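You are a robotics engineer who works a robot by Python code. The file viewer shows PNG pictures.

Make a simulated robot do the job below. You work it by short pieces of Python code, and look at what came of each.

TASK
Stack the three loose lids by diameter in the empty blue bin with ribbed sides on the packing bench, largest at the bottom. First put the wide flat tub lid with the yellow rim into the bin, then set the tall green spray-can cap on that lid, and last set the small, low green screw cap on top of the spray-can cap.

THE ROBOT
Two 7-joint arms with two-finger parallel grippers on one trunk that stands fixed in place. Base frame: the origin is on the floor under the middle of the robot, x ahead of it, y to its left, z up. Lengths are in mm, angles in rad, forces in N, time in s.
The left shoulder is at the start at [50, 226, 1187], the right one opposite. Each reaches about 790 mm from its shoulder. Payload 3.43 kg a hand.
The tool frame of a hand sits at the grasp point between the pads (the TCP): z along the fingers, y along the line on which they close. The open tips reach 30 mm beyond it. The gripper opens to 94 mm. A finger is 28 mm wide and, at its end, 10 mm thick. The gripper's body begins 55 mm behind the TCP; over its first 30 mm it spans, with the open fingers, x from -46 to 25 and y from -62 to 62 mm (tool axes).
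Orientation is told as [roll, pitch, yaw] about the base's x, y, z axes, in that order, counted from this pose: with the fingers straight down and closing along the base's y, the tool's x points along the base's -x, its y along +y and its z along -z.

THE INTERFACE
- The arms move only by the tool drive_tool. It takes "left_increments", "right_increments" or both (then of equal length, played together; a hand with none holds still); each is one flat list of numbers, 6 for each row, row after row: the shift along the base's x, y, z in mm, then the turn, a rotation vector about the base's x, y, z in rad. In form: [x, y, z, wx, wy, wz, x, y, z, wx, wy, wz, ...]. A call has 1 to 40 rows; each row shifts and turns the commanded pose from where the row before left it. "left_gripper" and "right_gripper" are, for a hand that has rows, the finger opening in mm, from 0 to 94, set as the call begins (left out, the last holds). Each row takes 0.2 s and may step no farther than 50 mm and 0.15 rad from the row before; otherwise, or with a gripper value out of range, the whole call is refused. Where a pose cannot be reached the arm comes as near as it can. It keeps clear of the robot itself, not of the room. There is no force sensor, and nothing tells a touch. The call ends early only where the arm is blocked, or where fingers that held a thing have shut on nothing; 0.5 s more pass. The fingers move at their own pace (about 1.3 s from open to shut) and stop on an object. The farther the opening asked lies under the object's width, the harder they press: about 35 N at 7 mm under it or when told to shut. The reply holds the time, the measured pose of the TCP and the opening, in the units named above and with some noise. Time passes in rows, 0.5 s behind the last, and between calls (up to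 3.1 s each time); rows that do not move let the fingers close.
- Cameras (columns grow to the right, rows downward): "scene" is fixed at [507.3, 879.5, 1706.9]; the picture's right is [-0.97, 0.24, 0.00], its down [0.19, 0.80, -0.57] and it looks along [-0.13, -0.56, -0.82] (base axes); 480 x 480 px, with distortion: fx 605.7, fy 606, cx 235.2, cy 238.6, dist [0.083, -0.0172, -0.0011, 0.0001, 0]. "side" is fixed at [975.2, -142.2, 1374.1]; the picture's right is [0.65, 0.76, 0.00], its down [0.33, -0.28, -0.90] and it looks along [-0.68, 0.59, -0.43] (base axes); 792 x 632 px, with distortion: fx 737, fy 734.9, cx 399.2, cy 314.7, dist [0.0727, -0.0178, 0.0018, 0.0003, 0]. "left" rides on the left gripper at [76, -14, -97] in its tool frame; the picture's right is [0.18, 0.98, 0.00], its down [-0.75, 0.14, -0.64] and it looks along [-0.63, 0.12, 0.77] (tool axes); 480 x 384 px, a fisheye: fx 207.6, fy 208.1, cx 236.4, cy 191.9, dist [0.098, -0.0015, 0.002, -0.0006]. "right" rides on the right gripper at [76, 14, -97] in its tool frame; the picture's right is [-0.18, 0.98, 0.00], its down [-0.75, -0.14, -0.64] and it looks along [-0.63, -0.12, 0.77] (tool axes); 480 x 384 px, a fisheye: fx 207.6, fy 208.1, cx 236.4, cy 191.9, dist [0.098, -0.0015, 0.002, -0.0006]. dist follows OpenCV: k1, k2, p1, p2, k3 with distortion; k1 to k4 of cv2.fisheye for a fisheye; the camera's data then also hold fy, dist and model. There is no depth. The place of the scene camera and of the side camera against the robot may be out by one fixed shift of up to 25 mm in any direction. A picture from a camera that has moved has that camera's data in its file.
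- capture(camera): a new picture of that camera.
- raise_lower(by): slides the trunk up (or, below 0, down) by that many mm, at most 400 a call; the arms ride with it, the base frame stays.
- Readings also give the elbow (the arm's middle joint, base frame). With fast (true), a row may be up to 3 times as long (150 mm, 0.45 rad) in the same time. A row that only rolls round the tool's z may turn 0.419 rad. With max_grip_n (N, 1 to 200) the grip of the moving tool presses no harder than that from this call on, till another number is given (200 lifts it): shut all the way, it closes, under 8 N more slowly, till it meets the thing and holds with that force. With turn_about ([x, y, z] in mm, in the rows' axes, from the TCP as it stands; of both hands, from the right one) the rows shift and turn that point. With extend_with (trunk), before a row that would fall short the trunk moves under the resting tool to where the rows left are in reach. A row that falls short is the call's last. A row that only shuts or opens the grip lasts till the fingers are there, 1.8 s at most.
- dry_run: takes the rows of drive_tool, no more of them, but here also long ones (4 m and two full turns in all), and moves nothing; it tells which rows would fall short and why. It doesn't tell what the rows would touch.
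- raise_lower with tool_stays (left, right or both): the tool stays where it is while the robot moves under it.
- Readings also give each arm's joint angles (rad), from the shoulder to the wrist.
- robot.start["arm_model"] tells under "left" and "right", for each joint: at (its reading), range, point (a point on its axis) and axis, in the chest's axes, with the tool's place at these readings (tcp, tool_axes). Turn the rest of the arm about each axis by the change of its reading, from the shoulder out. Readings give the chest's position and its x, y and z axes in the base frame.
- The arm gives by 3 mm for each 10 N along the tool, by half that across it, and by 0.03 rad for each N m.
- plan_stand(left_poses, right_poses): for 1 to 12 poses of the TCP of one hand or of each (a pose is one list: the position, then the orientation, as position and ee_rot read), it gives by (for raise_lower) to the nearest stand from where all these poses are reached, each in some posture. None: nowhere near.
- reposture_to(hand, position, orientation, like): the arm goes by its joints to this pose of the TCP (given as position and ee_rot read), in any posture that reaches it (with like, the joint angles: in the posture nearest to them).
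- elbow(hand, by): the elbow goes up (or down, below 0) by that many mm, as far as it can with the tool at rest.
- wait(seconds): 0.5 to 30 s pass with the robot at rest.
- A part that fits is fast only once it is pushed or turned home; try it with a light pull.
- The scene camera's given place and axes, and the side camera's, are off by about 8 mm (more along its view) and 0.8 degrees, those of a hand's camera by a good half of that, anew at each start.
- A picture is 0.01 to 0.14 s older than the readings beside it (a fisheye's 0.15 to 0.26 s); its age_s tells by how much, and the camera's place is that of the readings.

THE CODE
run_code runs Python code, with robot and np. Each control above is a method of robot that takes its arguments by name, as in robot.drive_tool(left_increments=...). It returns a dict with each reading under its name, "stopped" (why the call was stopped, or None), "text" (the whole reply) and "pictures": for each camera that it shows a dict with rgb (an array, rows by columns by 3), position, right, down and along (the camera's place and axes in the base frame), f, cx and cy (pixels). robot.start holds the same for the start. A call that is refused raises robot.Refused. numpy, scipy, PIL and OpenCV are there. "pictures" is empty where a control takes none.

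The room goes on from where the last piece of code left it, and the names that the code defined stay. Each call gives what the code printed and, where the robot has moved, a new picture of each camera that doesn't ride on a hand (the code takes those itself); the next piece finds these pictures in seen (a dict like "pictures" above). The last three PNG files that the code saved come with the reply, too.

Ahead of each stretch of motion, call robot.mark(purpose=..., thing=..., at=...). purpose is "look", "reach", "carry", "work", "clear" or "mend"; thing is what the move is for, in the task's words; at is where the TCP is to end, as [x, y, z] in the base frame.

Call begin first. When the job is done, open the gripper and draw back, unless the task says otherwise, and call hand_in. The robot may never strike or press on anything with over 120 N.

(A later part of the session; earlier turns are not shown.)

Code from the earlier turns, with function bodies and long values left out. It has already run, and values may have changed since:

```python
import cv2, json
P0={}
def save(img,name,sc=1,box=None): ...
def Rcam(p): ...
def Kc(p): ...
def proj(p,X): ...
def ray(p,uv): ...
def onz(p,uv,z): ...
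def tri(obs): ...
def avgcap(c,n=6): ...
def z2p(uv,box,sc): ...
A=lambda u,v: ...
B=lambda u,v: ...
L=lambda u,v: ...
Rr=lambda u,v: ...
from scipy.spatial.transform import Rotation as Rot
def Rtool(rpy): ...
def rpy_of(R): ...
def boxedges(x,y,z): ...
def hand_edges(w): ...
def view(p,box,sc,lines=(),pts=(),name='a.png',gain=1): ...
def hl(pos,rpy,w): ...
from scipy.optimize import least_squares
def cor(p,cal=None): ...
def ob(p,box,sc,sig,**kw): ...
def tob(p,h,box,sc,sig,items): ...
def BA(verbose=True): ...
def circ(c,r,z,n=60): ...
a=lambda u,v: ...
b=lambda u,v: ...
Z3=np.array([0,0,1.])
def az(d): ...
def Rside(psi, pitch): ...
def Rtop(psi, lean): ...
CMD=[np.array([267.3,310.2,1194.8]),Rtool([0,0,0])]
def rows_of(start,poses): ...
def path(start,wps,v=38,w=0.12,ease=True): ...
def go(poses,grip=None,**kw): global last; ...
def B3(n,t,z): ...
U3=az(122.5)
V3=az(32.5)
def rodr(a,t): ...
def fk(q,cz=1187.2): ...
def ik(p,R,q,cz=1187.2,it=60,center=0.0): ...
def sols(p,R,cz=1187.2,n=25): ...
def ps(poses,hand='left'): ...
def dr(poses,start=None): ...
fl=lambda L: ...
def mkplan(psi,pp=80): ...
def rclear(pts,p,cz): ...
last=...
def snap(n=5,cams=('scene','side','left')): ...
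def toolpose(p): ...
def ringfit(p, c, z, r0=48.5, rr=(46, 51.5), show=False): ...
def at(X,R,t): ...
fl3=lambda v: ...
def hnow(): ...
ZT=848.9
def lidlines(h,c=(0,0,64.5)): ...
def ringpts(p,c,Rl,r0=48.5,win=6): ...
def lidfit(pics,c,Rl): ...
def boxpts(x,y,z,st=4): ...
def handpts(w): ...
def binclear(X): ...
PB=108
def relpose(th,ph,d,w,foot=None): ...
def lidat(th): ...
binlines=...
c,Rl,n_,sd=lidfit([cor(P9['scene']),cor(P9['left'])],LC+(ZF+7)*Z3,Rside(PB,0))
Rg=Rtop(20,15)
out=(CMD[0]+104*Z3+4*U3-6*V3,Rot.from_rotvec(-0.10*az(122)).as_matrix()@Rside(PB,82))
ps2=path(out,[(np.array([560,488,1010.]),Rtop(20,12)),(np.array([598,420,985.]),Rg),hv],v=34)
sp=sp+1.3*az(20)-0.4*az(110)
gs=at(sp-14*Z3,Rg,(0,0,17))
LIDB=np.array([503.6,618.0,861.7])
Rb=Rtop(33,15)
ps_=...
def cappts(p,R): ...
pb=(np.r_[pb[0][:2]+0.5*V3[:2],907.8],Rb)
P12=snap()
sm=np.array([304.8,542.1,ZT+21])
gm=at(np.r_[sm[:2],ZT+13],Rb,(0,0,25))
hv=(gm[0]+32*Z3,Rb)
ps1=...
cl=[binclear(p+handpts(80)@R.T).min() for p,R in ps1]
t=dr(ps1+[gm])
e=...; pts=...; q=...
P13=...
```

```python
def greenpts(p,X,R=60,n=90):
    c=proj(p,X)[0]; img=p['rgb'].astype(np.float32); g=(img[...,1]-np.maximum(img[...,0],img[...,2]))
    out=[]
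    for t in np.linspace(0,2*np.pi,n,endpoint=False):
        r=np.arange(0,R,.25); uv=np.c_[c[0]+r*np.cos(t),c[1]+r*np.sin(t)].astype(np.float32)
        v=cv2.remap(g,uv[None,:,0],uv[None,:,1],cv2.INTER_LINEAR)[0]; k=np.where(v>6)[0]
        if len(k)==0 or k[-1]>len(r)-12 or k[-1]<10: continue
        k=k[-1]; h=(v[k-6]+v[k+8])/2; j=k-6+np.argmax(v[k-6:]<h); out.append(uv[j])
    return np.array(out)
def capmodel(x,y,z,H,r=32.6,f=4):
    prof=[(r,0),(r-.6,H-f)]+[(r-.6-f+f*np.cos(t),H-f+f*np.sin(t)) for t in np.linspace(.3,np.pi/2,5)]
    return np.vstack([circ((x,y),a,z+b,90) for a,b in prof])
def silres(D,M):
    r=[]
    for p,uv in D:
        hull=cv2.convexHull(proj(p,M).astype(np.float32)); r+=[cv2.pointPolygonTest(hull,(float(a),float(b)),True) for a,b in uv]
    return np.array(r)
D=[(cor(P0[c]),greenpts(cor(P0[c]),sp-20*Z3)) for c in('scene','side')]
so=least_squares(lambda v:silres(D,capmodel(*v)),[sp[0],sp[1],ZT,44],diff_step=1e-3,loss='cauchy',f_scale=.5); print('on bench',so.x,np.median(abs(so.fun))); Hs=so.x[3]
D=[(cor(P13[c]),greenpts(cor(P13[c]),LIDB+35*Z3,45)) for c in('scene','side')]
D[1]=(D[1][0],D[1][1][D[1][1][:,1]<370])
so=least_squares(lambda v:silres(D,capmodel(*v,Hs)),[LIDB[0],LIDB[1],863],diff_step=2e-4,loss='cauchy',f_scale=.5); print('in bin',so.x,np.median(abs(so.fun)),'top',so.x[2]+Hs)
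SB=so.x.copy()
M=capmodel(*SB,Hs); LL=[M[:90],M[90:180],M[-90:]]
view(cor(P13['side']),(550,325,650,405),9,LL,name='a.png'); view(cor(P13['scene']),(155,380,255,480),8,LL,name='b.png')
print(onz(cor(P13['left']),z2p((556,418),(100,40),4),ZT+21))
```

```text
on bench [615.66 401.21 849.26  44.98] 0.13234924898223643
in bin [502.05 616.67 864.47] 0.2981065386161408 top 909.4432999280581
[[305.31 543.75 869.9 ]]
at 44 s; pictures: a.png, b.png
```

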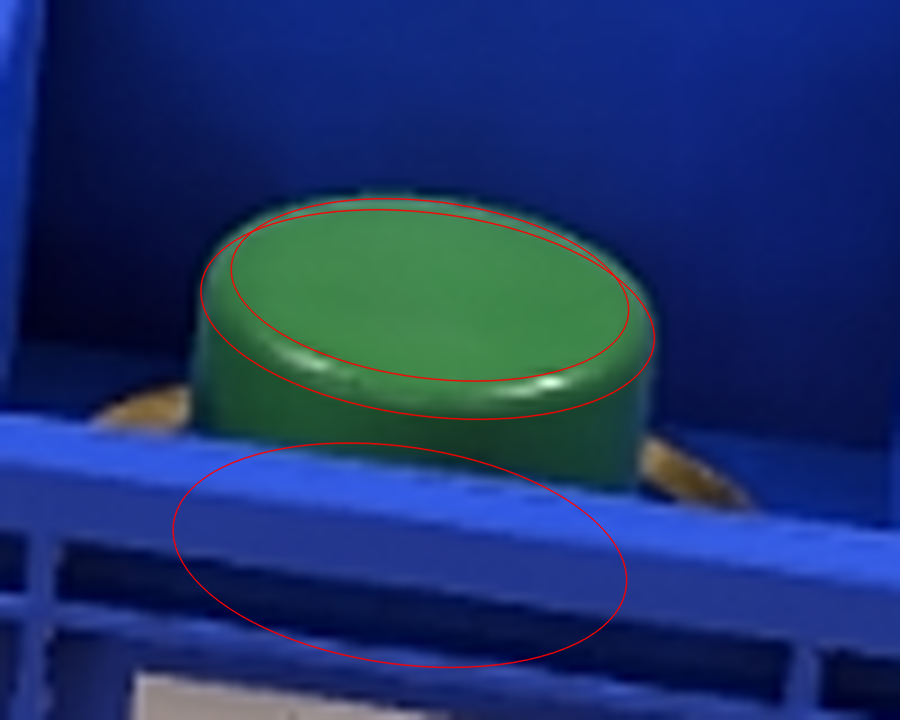

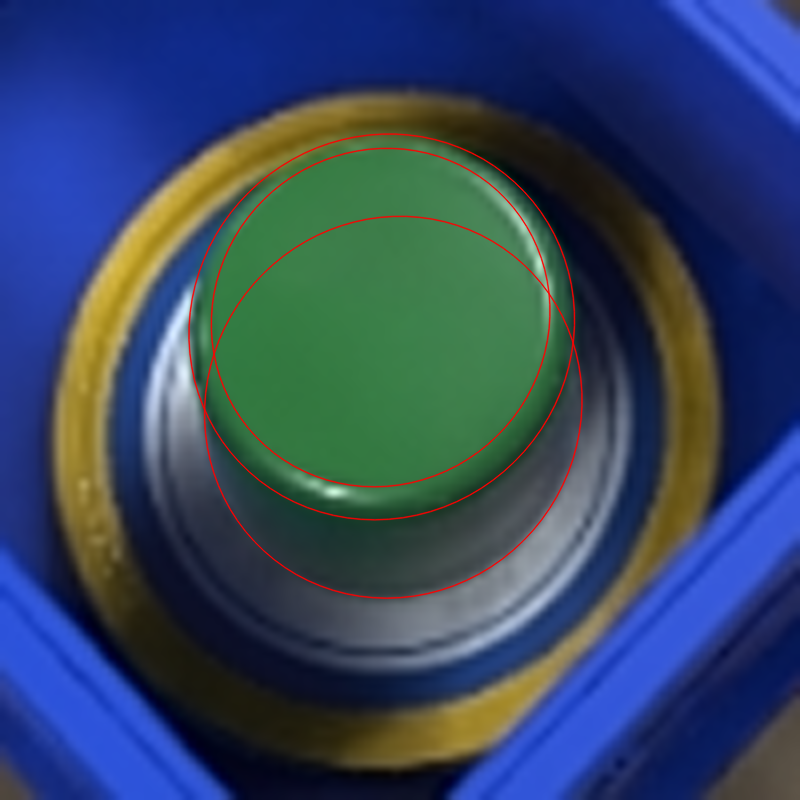

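```python
sm=np.array([305.4,543.0,0]); gm=at(sm+(ZT+12.5)*Z3,Rb,(0,0,25))
go(path(tuple(CMD),[gm],v=12),66)
go([tuple(CMD)],0,max_grip_n=15)
hg=hnow(); off=hg[0][2]-ZT; print('TCP over cap bottom',off)
ST=np.array([502.6,617.0,909.4])
pm=at(ST+12.5*Z3,Rb,(0,0,25)); pm=(np.r_[pm[0][:2],ST[2]+off],Rb)
hv=(pm[0]+18*Z3,Rb)
ps_=path(tuple(CMD),[(gm[0]+55*Z3+6*az(20),Rb),(np.array([365,564,995.]),Rb),(np.array([455,598,1002.]),Rb),(pm[0]+36*Z3-5*az(20),Rb),hv],v=30)
def smpts(p,R): cc=p+R@[0,0,25]; return np.vstack([circ(cc,23,p[2]-off),circ(cc,23,p[2]-off+20)])
cl=[(binclear(smpts(p,R)).min(),binclear(p+handpts(46)@R.T).min()) for p,R in ps_]; print(np.array(cl).T)
t=dr(ps_+[pm]); print(t)
if 40<last['left_opening']<50 and t.startswith('every') and np.min(cl)>=14:
    robot.mark(purpose='carry',thing='small, low green screw cap',at=fl3(pm[0]))
    go(ps_)
    P14=snap(); h14=hnow(); X=smpts(h14[0],h14[1]); LL=[X[:60],X[60:],M[90:180]]
    view(cor(P14['left']),(100,40,380,260),4,LL,name='c.png')
    view(cor(P14['side']),(550,290,650,400),8,LL,name='a.png'); view(cor(P14['scene']),(155,370,255,480),8,LL,name='b.png')
```

```text
time: 45.8
left_position: [300.0, 540.5, 886.0]
left_ee_rot: [-0.001, -0.26, 0.577]
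left_opening: 66.0
left_joint angles: [0.932, -0.061, 1.473, 1.925, -0.731, -1.716, -1.133]
left_elbow: [293.6, 225.9, 1005.1]
right_position: [409.2, 16.9, 1180.0]
right_ee_rot: [0.0, 0.0, 0.0]
right_opening: 94.2
right_joint angles: [1.944, 0.171, -1.442, 1.468, -1.216, 1.791, -1.782]
right_elbow: [329.0, -256.8, 1299.0]
left joints allow a turn about the tool's z of: [3.665, -4.712]
trunk travel left (down, up): [-215.0, 52.0]
chest position: [-0.3, 0.8, 1187.5]
chest axes: [[1.0, 0.0, 0.0], [0.0, 1.0, 0.0], [0.0, 0.0, 1.0]]
cmd [299.97 539.48 885.55] [ 0.   -0.26  0.58] stopped None
time: 47.4
left_position: [299.8, 540.6, 885.8]
left_ee_rot: [-0.001, -0.262, 0.577]
left_opening: 46.7
left_joint angles: [0.932, -0.061, 1.473, 1.925, -0.731, -1.716, -1.133]
left_elbow: [294.2, 227.1, 1007.8]
right_position: [409.2, 17.0, 1180.0]
right_ee_rot: [0.0, 0.0, 0.0]
right_opening: 94.2
right_joint angles: [1.944, 0.171, -1.442, 1.468, -1.216, 1.791, -1.782]
right_elbow: [329.0, -256.8, 1299.0]
left joints allow a turn about the tool's z of: [3.665, -4.712]
trunk travel left (down, up): [-215.0, 52.0]
chest position: [-0.3, 0.8, 1187.5]
chest axes: [[1.0, 0.0, 0.0], [0.0, 1.0, 0.0], [0.0, 0.0, 1.0]]
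cmd [299.97 539.48 885.55] [ 0.   -0.26  0.58] stopped None
TCP over cap bottom 36.89999999999998
[[107 104  98  80  59  37  25  27  27  30  38  40]
 [110 112 106  89  70  50  38  32  33  38  34  34]]
every row is in reach
time: 50.2
left_position: [496.5, 613.6, 964.9]
left_ee_rot: [0.001, -0.262, 0.577]
left_opening: 46.5
left_joint angles: [1.302, 0.258, 1.293, 1.002, -1.009, -1.496, -0.613]
left_elbow: [328.6, 323.3, 1117.0]
right_position: [409.2, 16.9, 1180.1]
right_ee_rot: [0.002, 0.0, 0.0]
right_opening: 94.2
right_joint angles: [1.944, 0.171, -1.442, 1.468, -1.216, 1.791, -1.782]
right_elbow: [329.0, -256.8, 1299.0]
left joints allow a turn about the tool's z of: [3.142, -3.665]
trunk travel left (down, up): [-215.0, 52.0]
chest position: [-0.3, 0.8, 1187.4]
chest axes: [[1.0, 0.0, 0.0], [0.0, 1.0, 0.0], [0.0, 0.0, 1.0]]
cmd [497.17 613.48 964.3 ] [ 0.   -0.26  0.58] stopped None
at 50 s; pictures: scene, side, c.png, a.png, b.png
```

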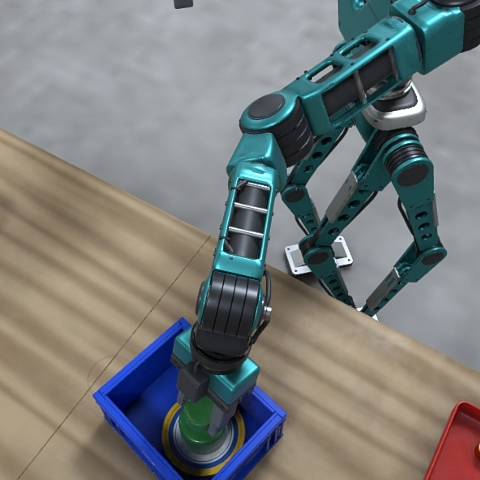

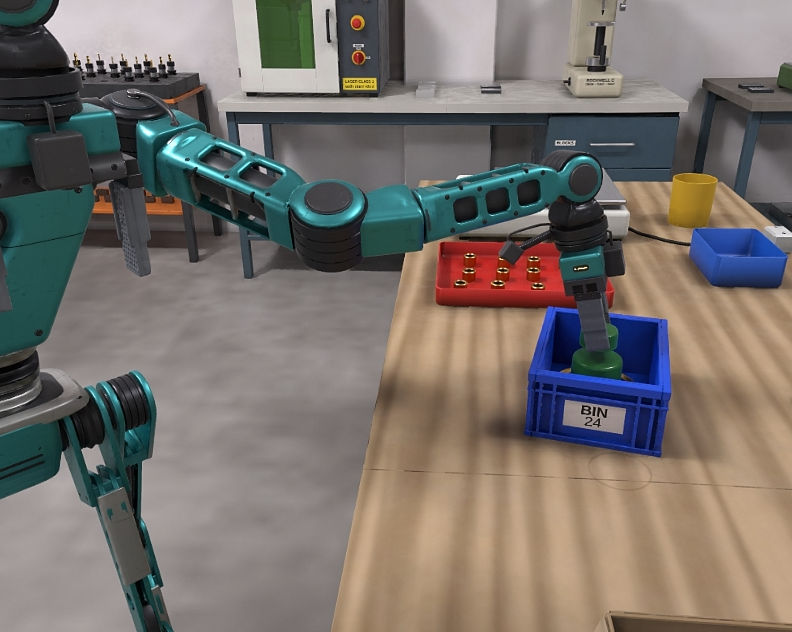

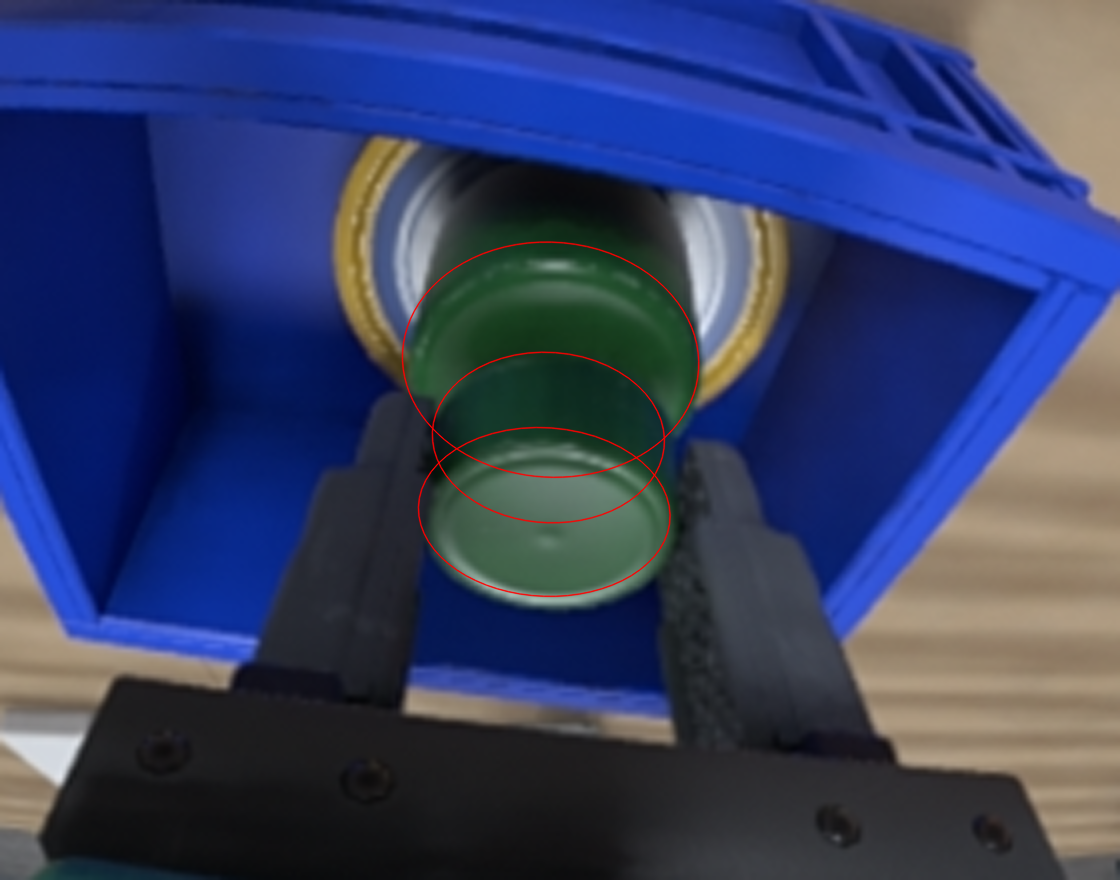

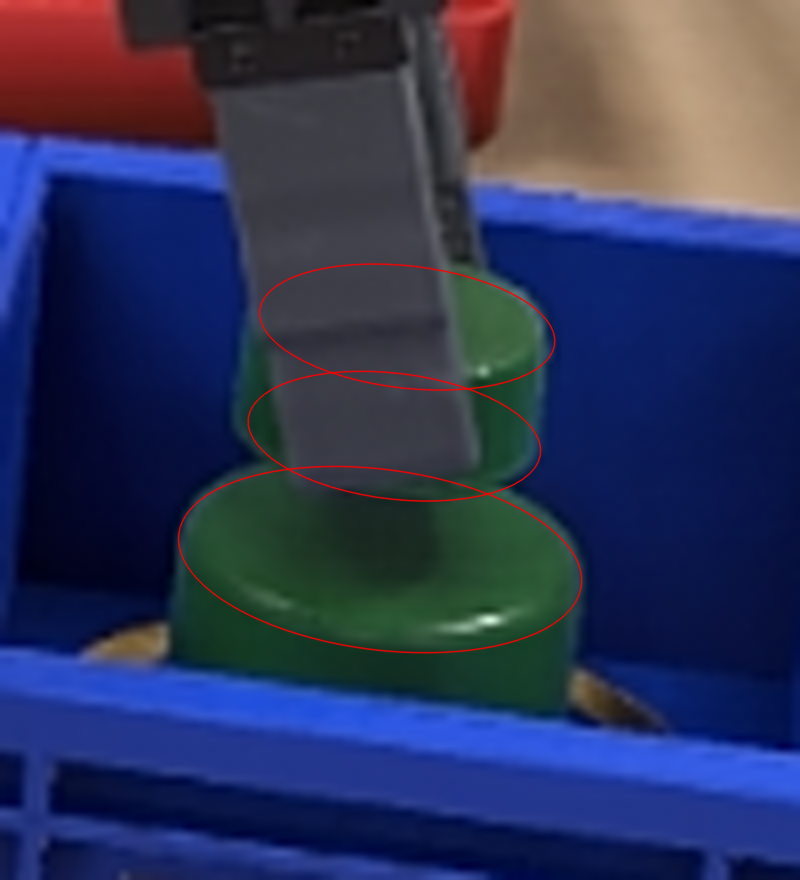

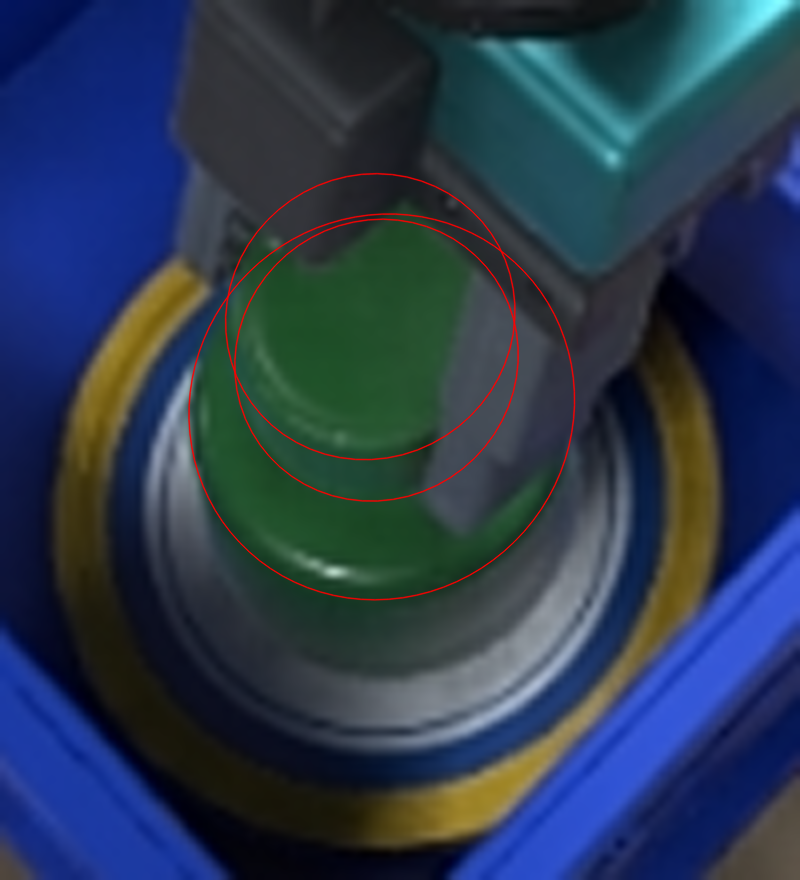

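```python
pm=(pm[0]+0.6*V3-0.2*Z3,Rb)
go(path(tuple(CMD),[(pm[0]+2*Z3,Rb)],v=8)+[pm])
end=(np.array([400,520,1075.]),Rtop(30,22))
robot.mark(purpose='clear',thing='small, low green screw cap',at=fl3(end[0]))
go([tuple(CMD)],72)
ps_=path(tuple(CMD),[(pm[0]+50*Z3-3*V3,Rb),(pm[0]+88*Z3-35*V3,Rtop(33,17)),end],v=30)
t=dr(ps_); print(t,[int(binclear(p+handpts(72)@R.T).min()) for p,R in ps_])
if t.startswith('every') and last['left_opening']>66:
    go(ps_)
P15=snap()
view(cor(P15['side']),(510,290,690,470),5,name='a.png'); view(cor(P15['scene']),(80,310,300,480),5,binlines(),name='b.png'); view(cor(P15['left']),(100,40,380,260),4,name='c.png')
```

```text
time: 51.5
left_position: [497.6, 613.3, 946.8]
left_ee_rot: [-0.001, -0.262, 0.577]
left_opening: 46.5
left_joint angles: [1.272, 0.264, 1.309, 0.974, -0.991, -1.463, -0.6]
left_elbow: [326.7, 321.7, 1106.2]
right_position: [409.2, 17.0, 1180.0]
right_ee_rot: [0.0, 0.0, 0.0]
right_opening: 94.2
right_joint angles: [1.944, 0.171, -1.442, 1.468, -1.216, 1.791, -1.782]
right_elbow: [329.0, -256.8, 1299.0]
left joints allow a turn about the tool's z of: [3.142, -3.665]
trunk travel left (down, up): [-215.0, 52.0]
chest position: [-0.3, 0.8, 1187.4]
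chest axes: [[1.0, 0.0, 0.0], [0.0, 1.0, 0.0], [0.0, 0.0, 1.0]]
cmd [497.68 613.8  946.1 ] [ 0.   -0.26  0.58] stopped None
time: 52.3
left_position: [497.5, 613.4, 946.8]
left_ee_rot: [-0.001, -0.262, 0.577]
left_opening: 72.2
left_joint angles: [1.272, 0.264, 1.309, 0.974, -0.991, -1.463, -0.6]
left_elbow: [326.7, 321.7, 1106.2]
right_position: [409.2, 17.0, 1180.0]
right_ee_rot: [0.0, 0.0, 0.0]
right_opening: 94.2
right_joint angles: [1.944, 0.171, -1.442, 1.468, -1.216, 1.791, -1.782]
right_elbow: [329.0, -256.8, 1299.0]
left joints allow a turn about the tool's z of: [3.142, -3.665]
trunk travel left (down, up): [-215.0, 52.0]
chest position: [-0.3, 0.8, 1187.4]
chest axes: [[1.0, 0.0, 0.0], [0.0, 1.0, 0.0], [0.0, 0.0, 1.0]]
cmd [497.68 613.8  946.1 ] [ 0.   -0.26  0.58] stopped None
every row is in reach [21, 23, 43, 62, 74, 88, 103, 115, 120]
time: 54.6
left_position: [400.3, 521.3, 1075.5]
left_ee_rot: [0.003, -0.383, 0.521]
left_opening: 72.2
left_joint angles: [1.447, -0.127, 1.243, 1.843, -1.178, -1.735, -1.08]
left_elbow: [349.7, 205.2, 1157.0]
right_position: [409.2, 17.0, 1180.1]
right_ee_rot: [0.0, 0.0, 0.0]
right_opening: 94.2
right_joint angles: [1.944, 0.171, -1.442, 1.466, -1.216, 1.791, -1.782]
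right_elbow: [329.0, -256.8, 1299.0]
left joints allow a turn about the tool's z of: [2.094, -4.189]
trunk travel left (down, up): [-215.0, 52.0]
chest position: [-0.2, 0.8, 1187.1]
chest axes: [[1.0, 0.0, -0.0001], [0.0, 1.0, 0.0], [0.0001, 0.0, 1.0]]
cmd [ 400.  520. 1075.] [ 0.   -0.38  0.52] stopped None
at 55 s; pictures: scene, side, a.png, b.png, c.png
```

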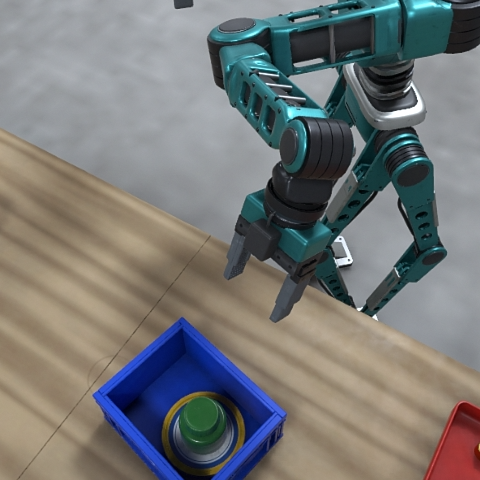

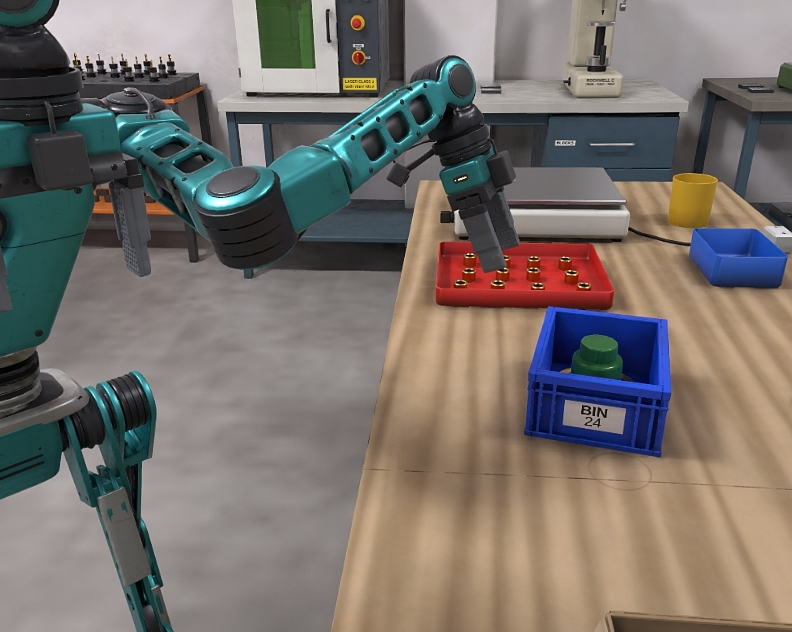

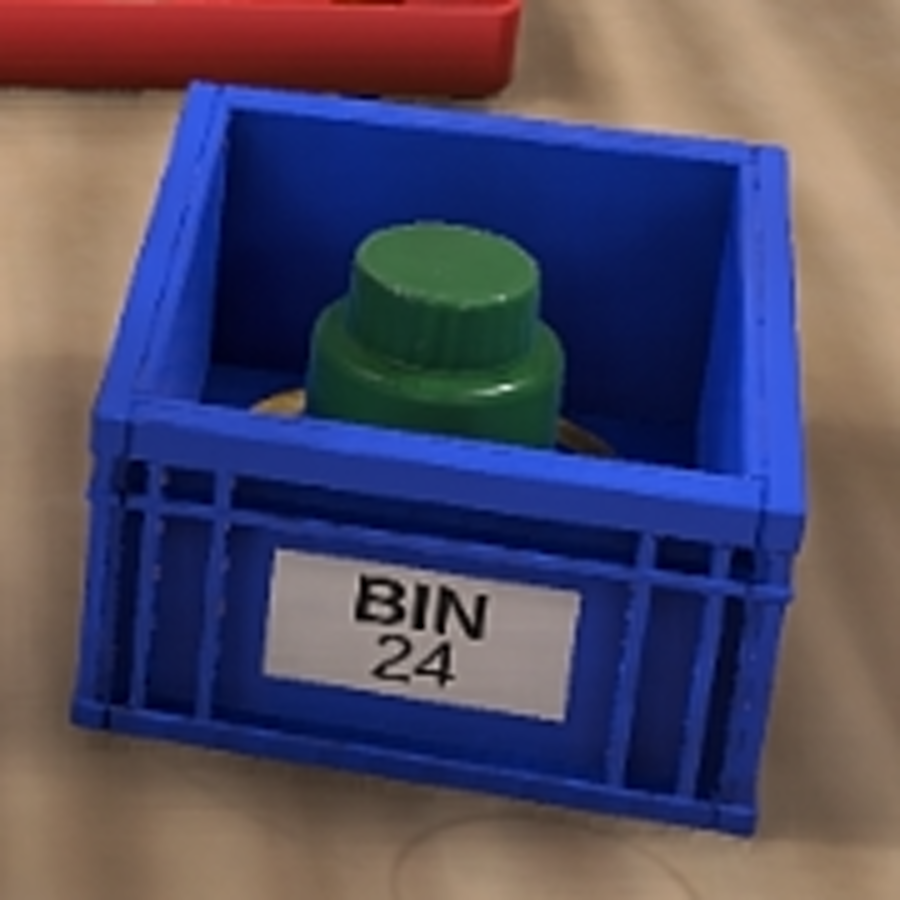

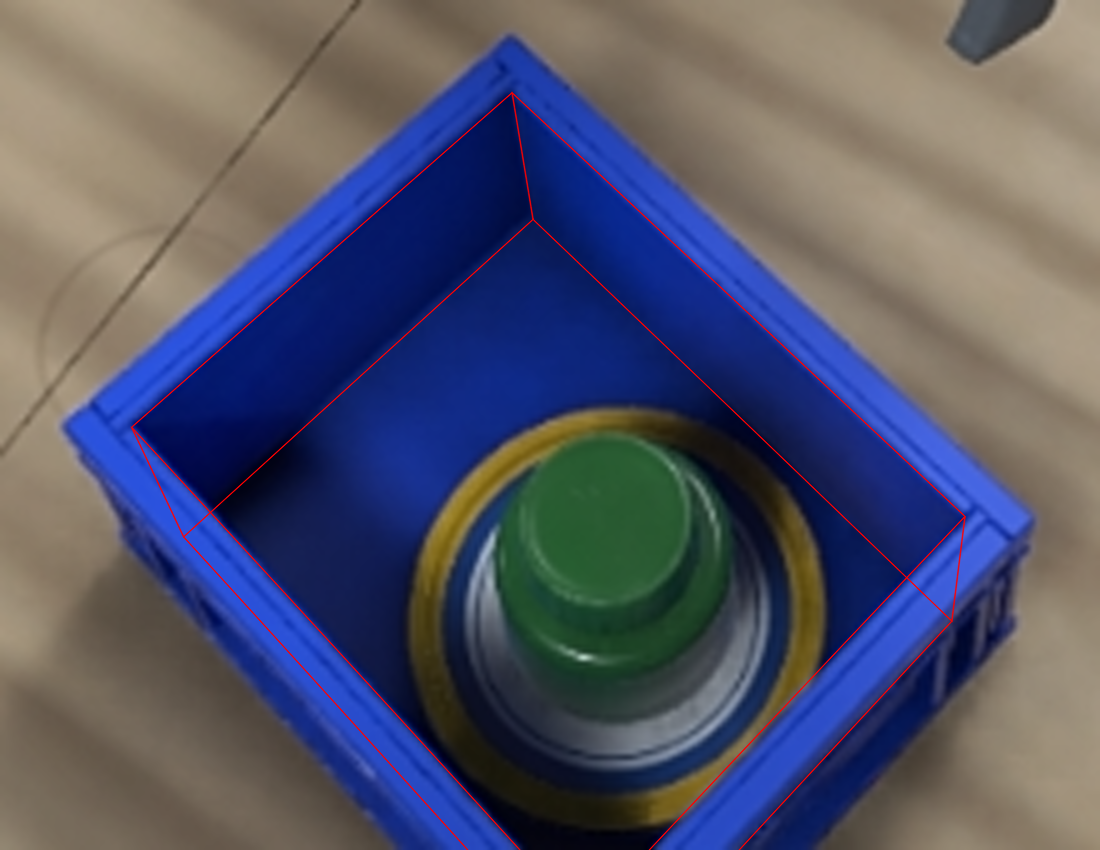

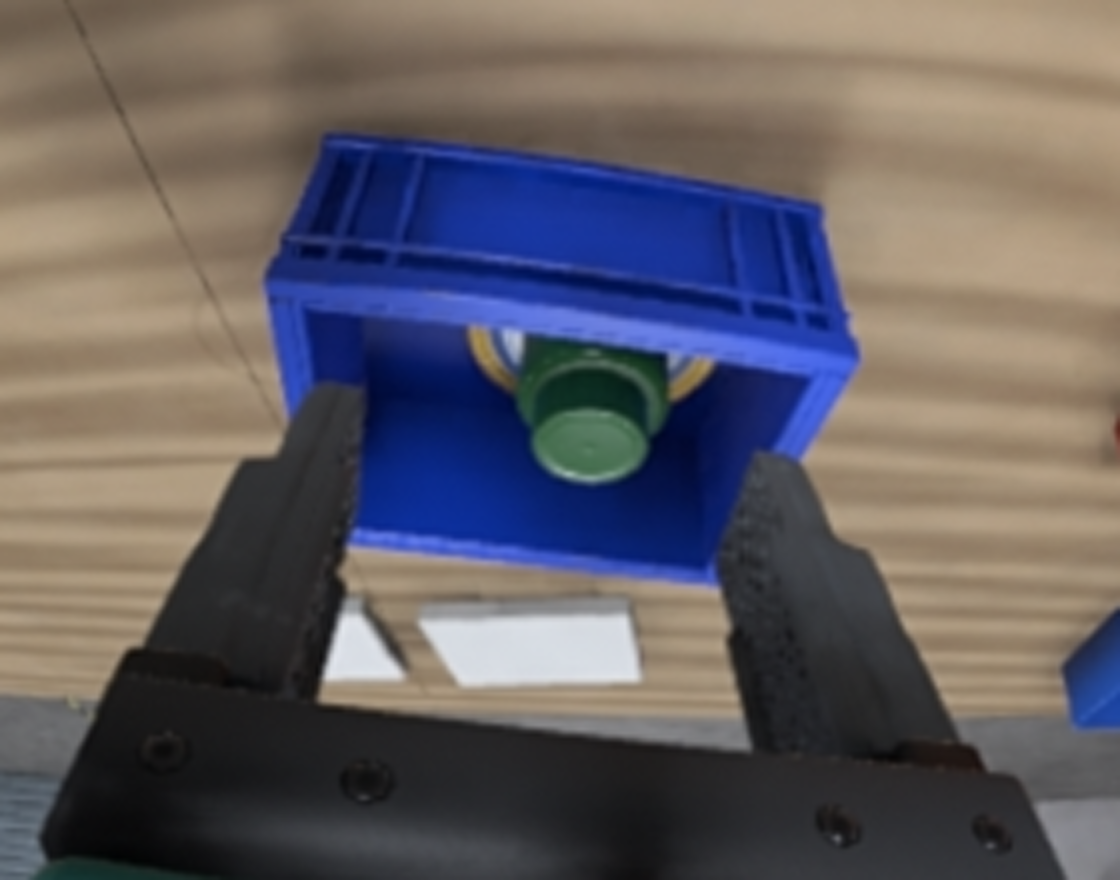

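Request:
hand_in()

```text
Handed in.
```

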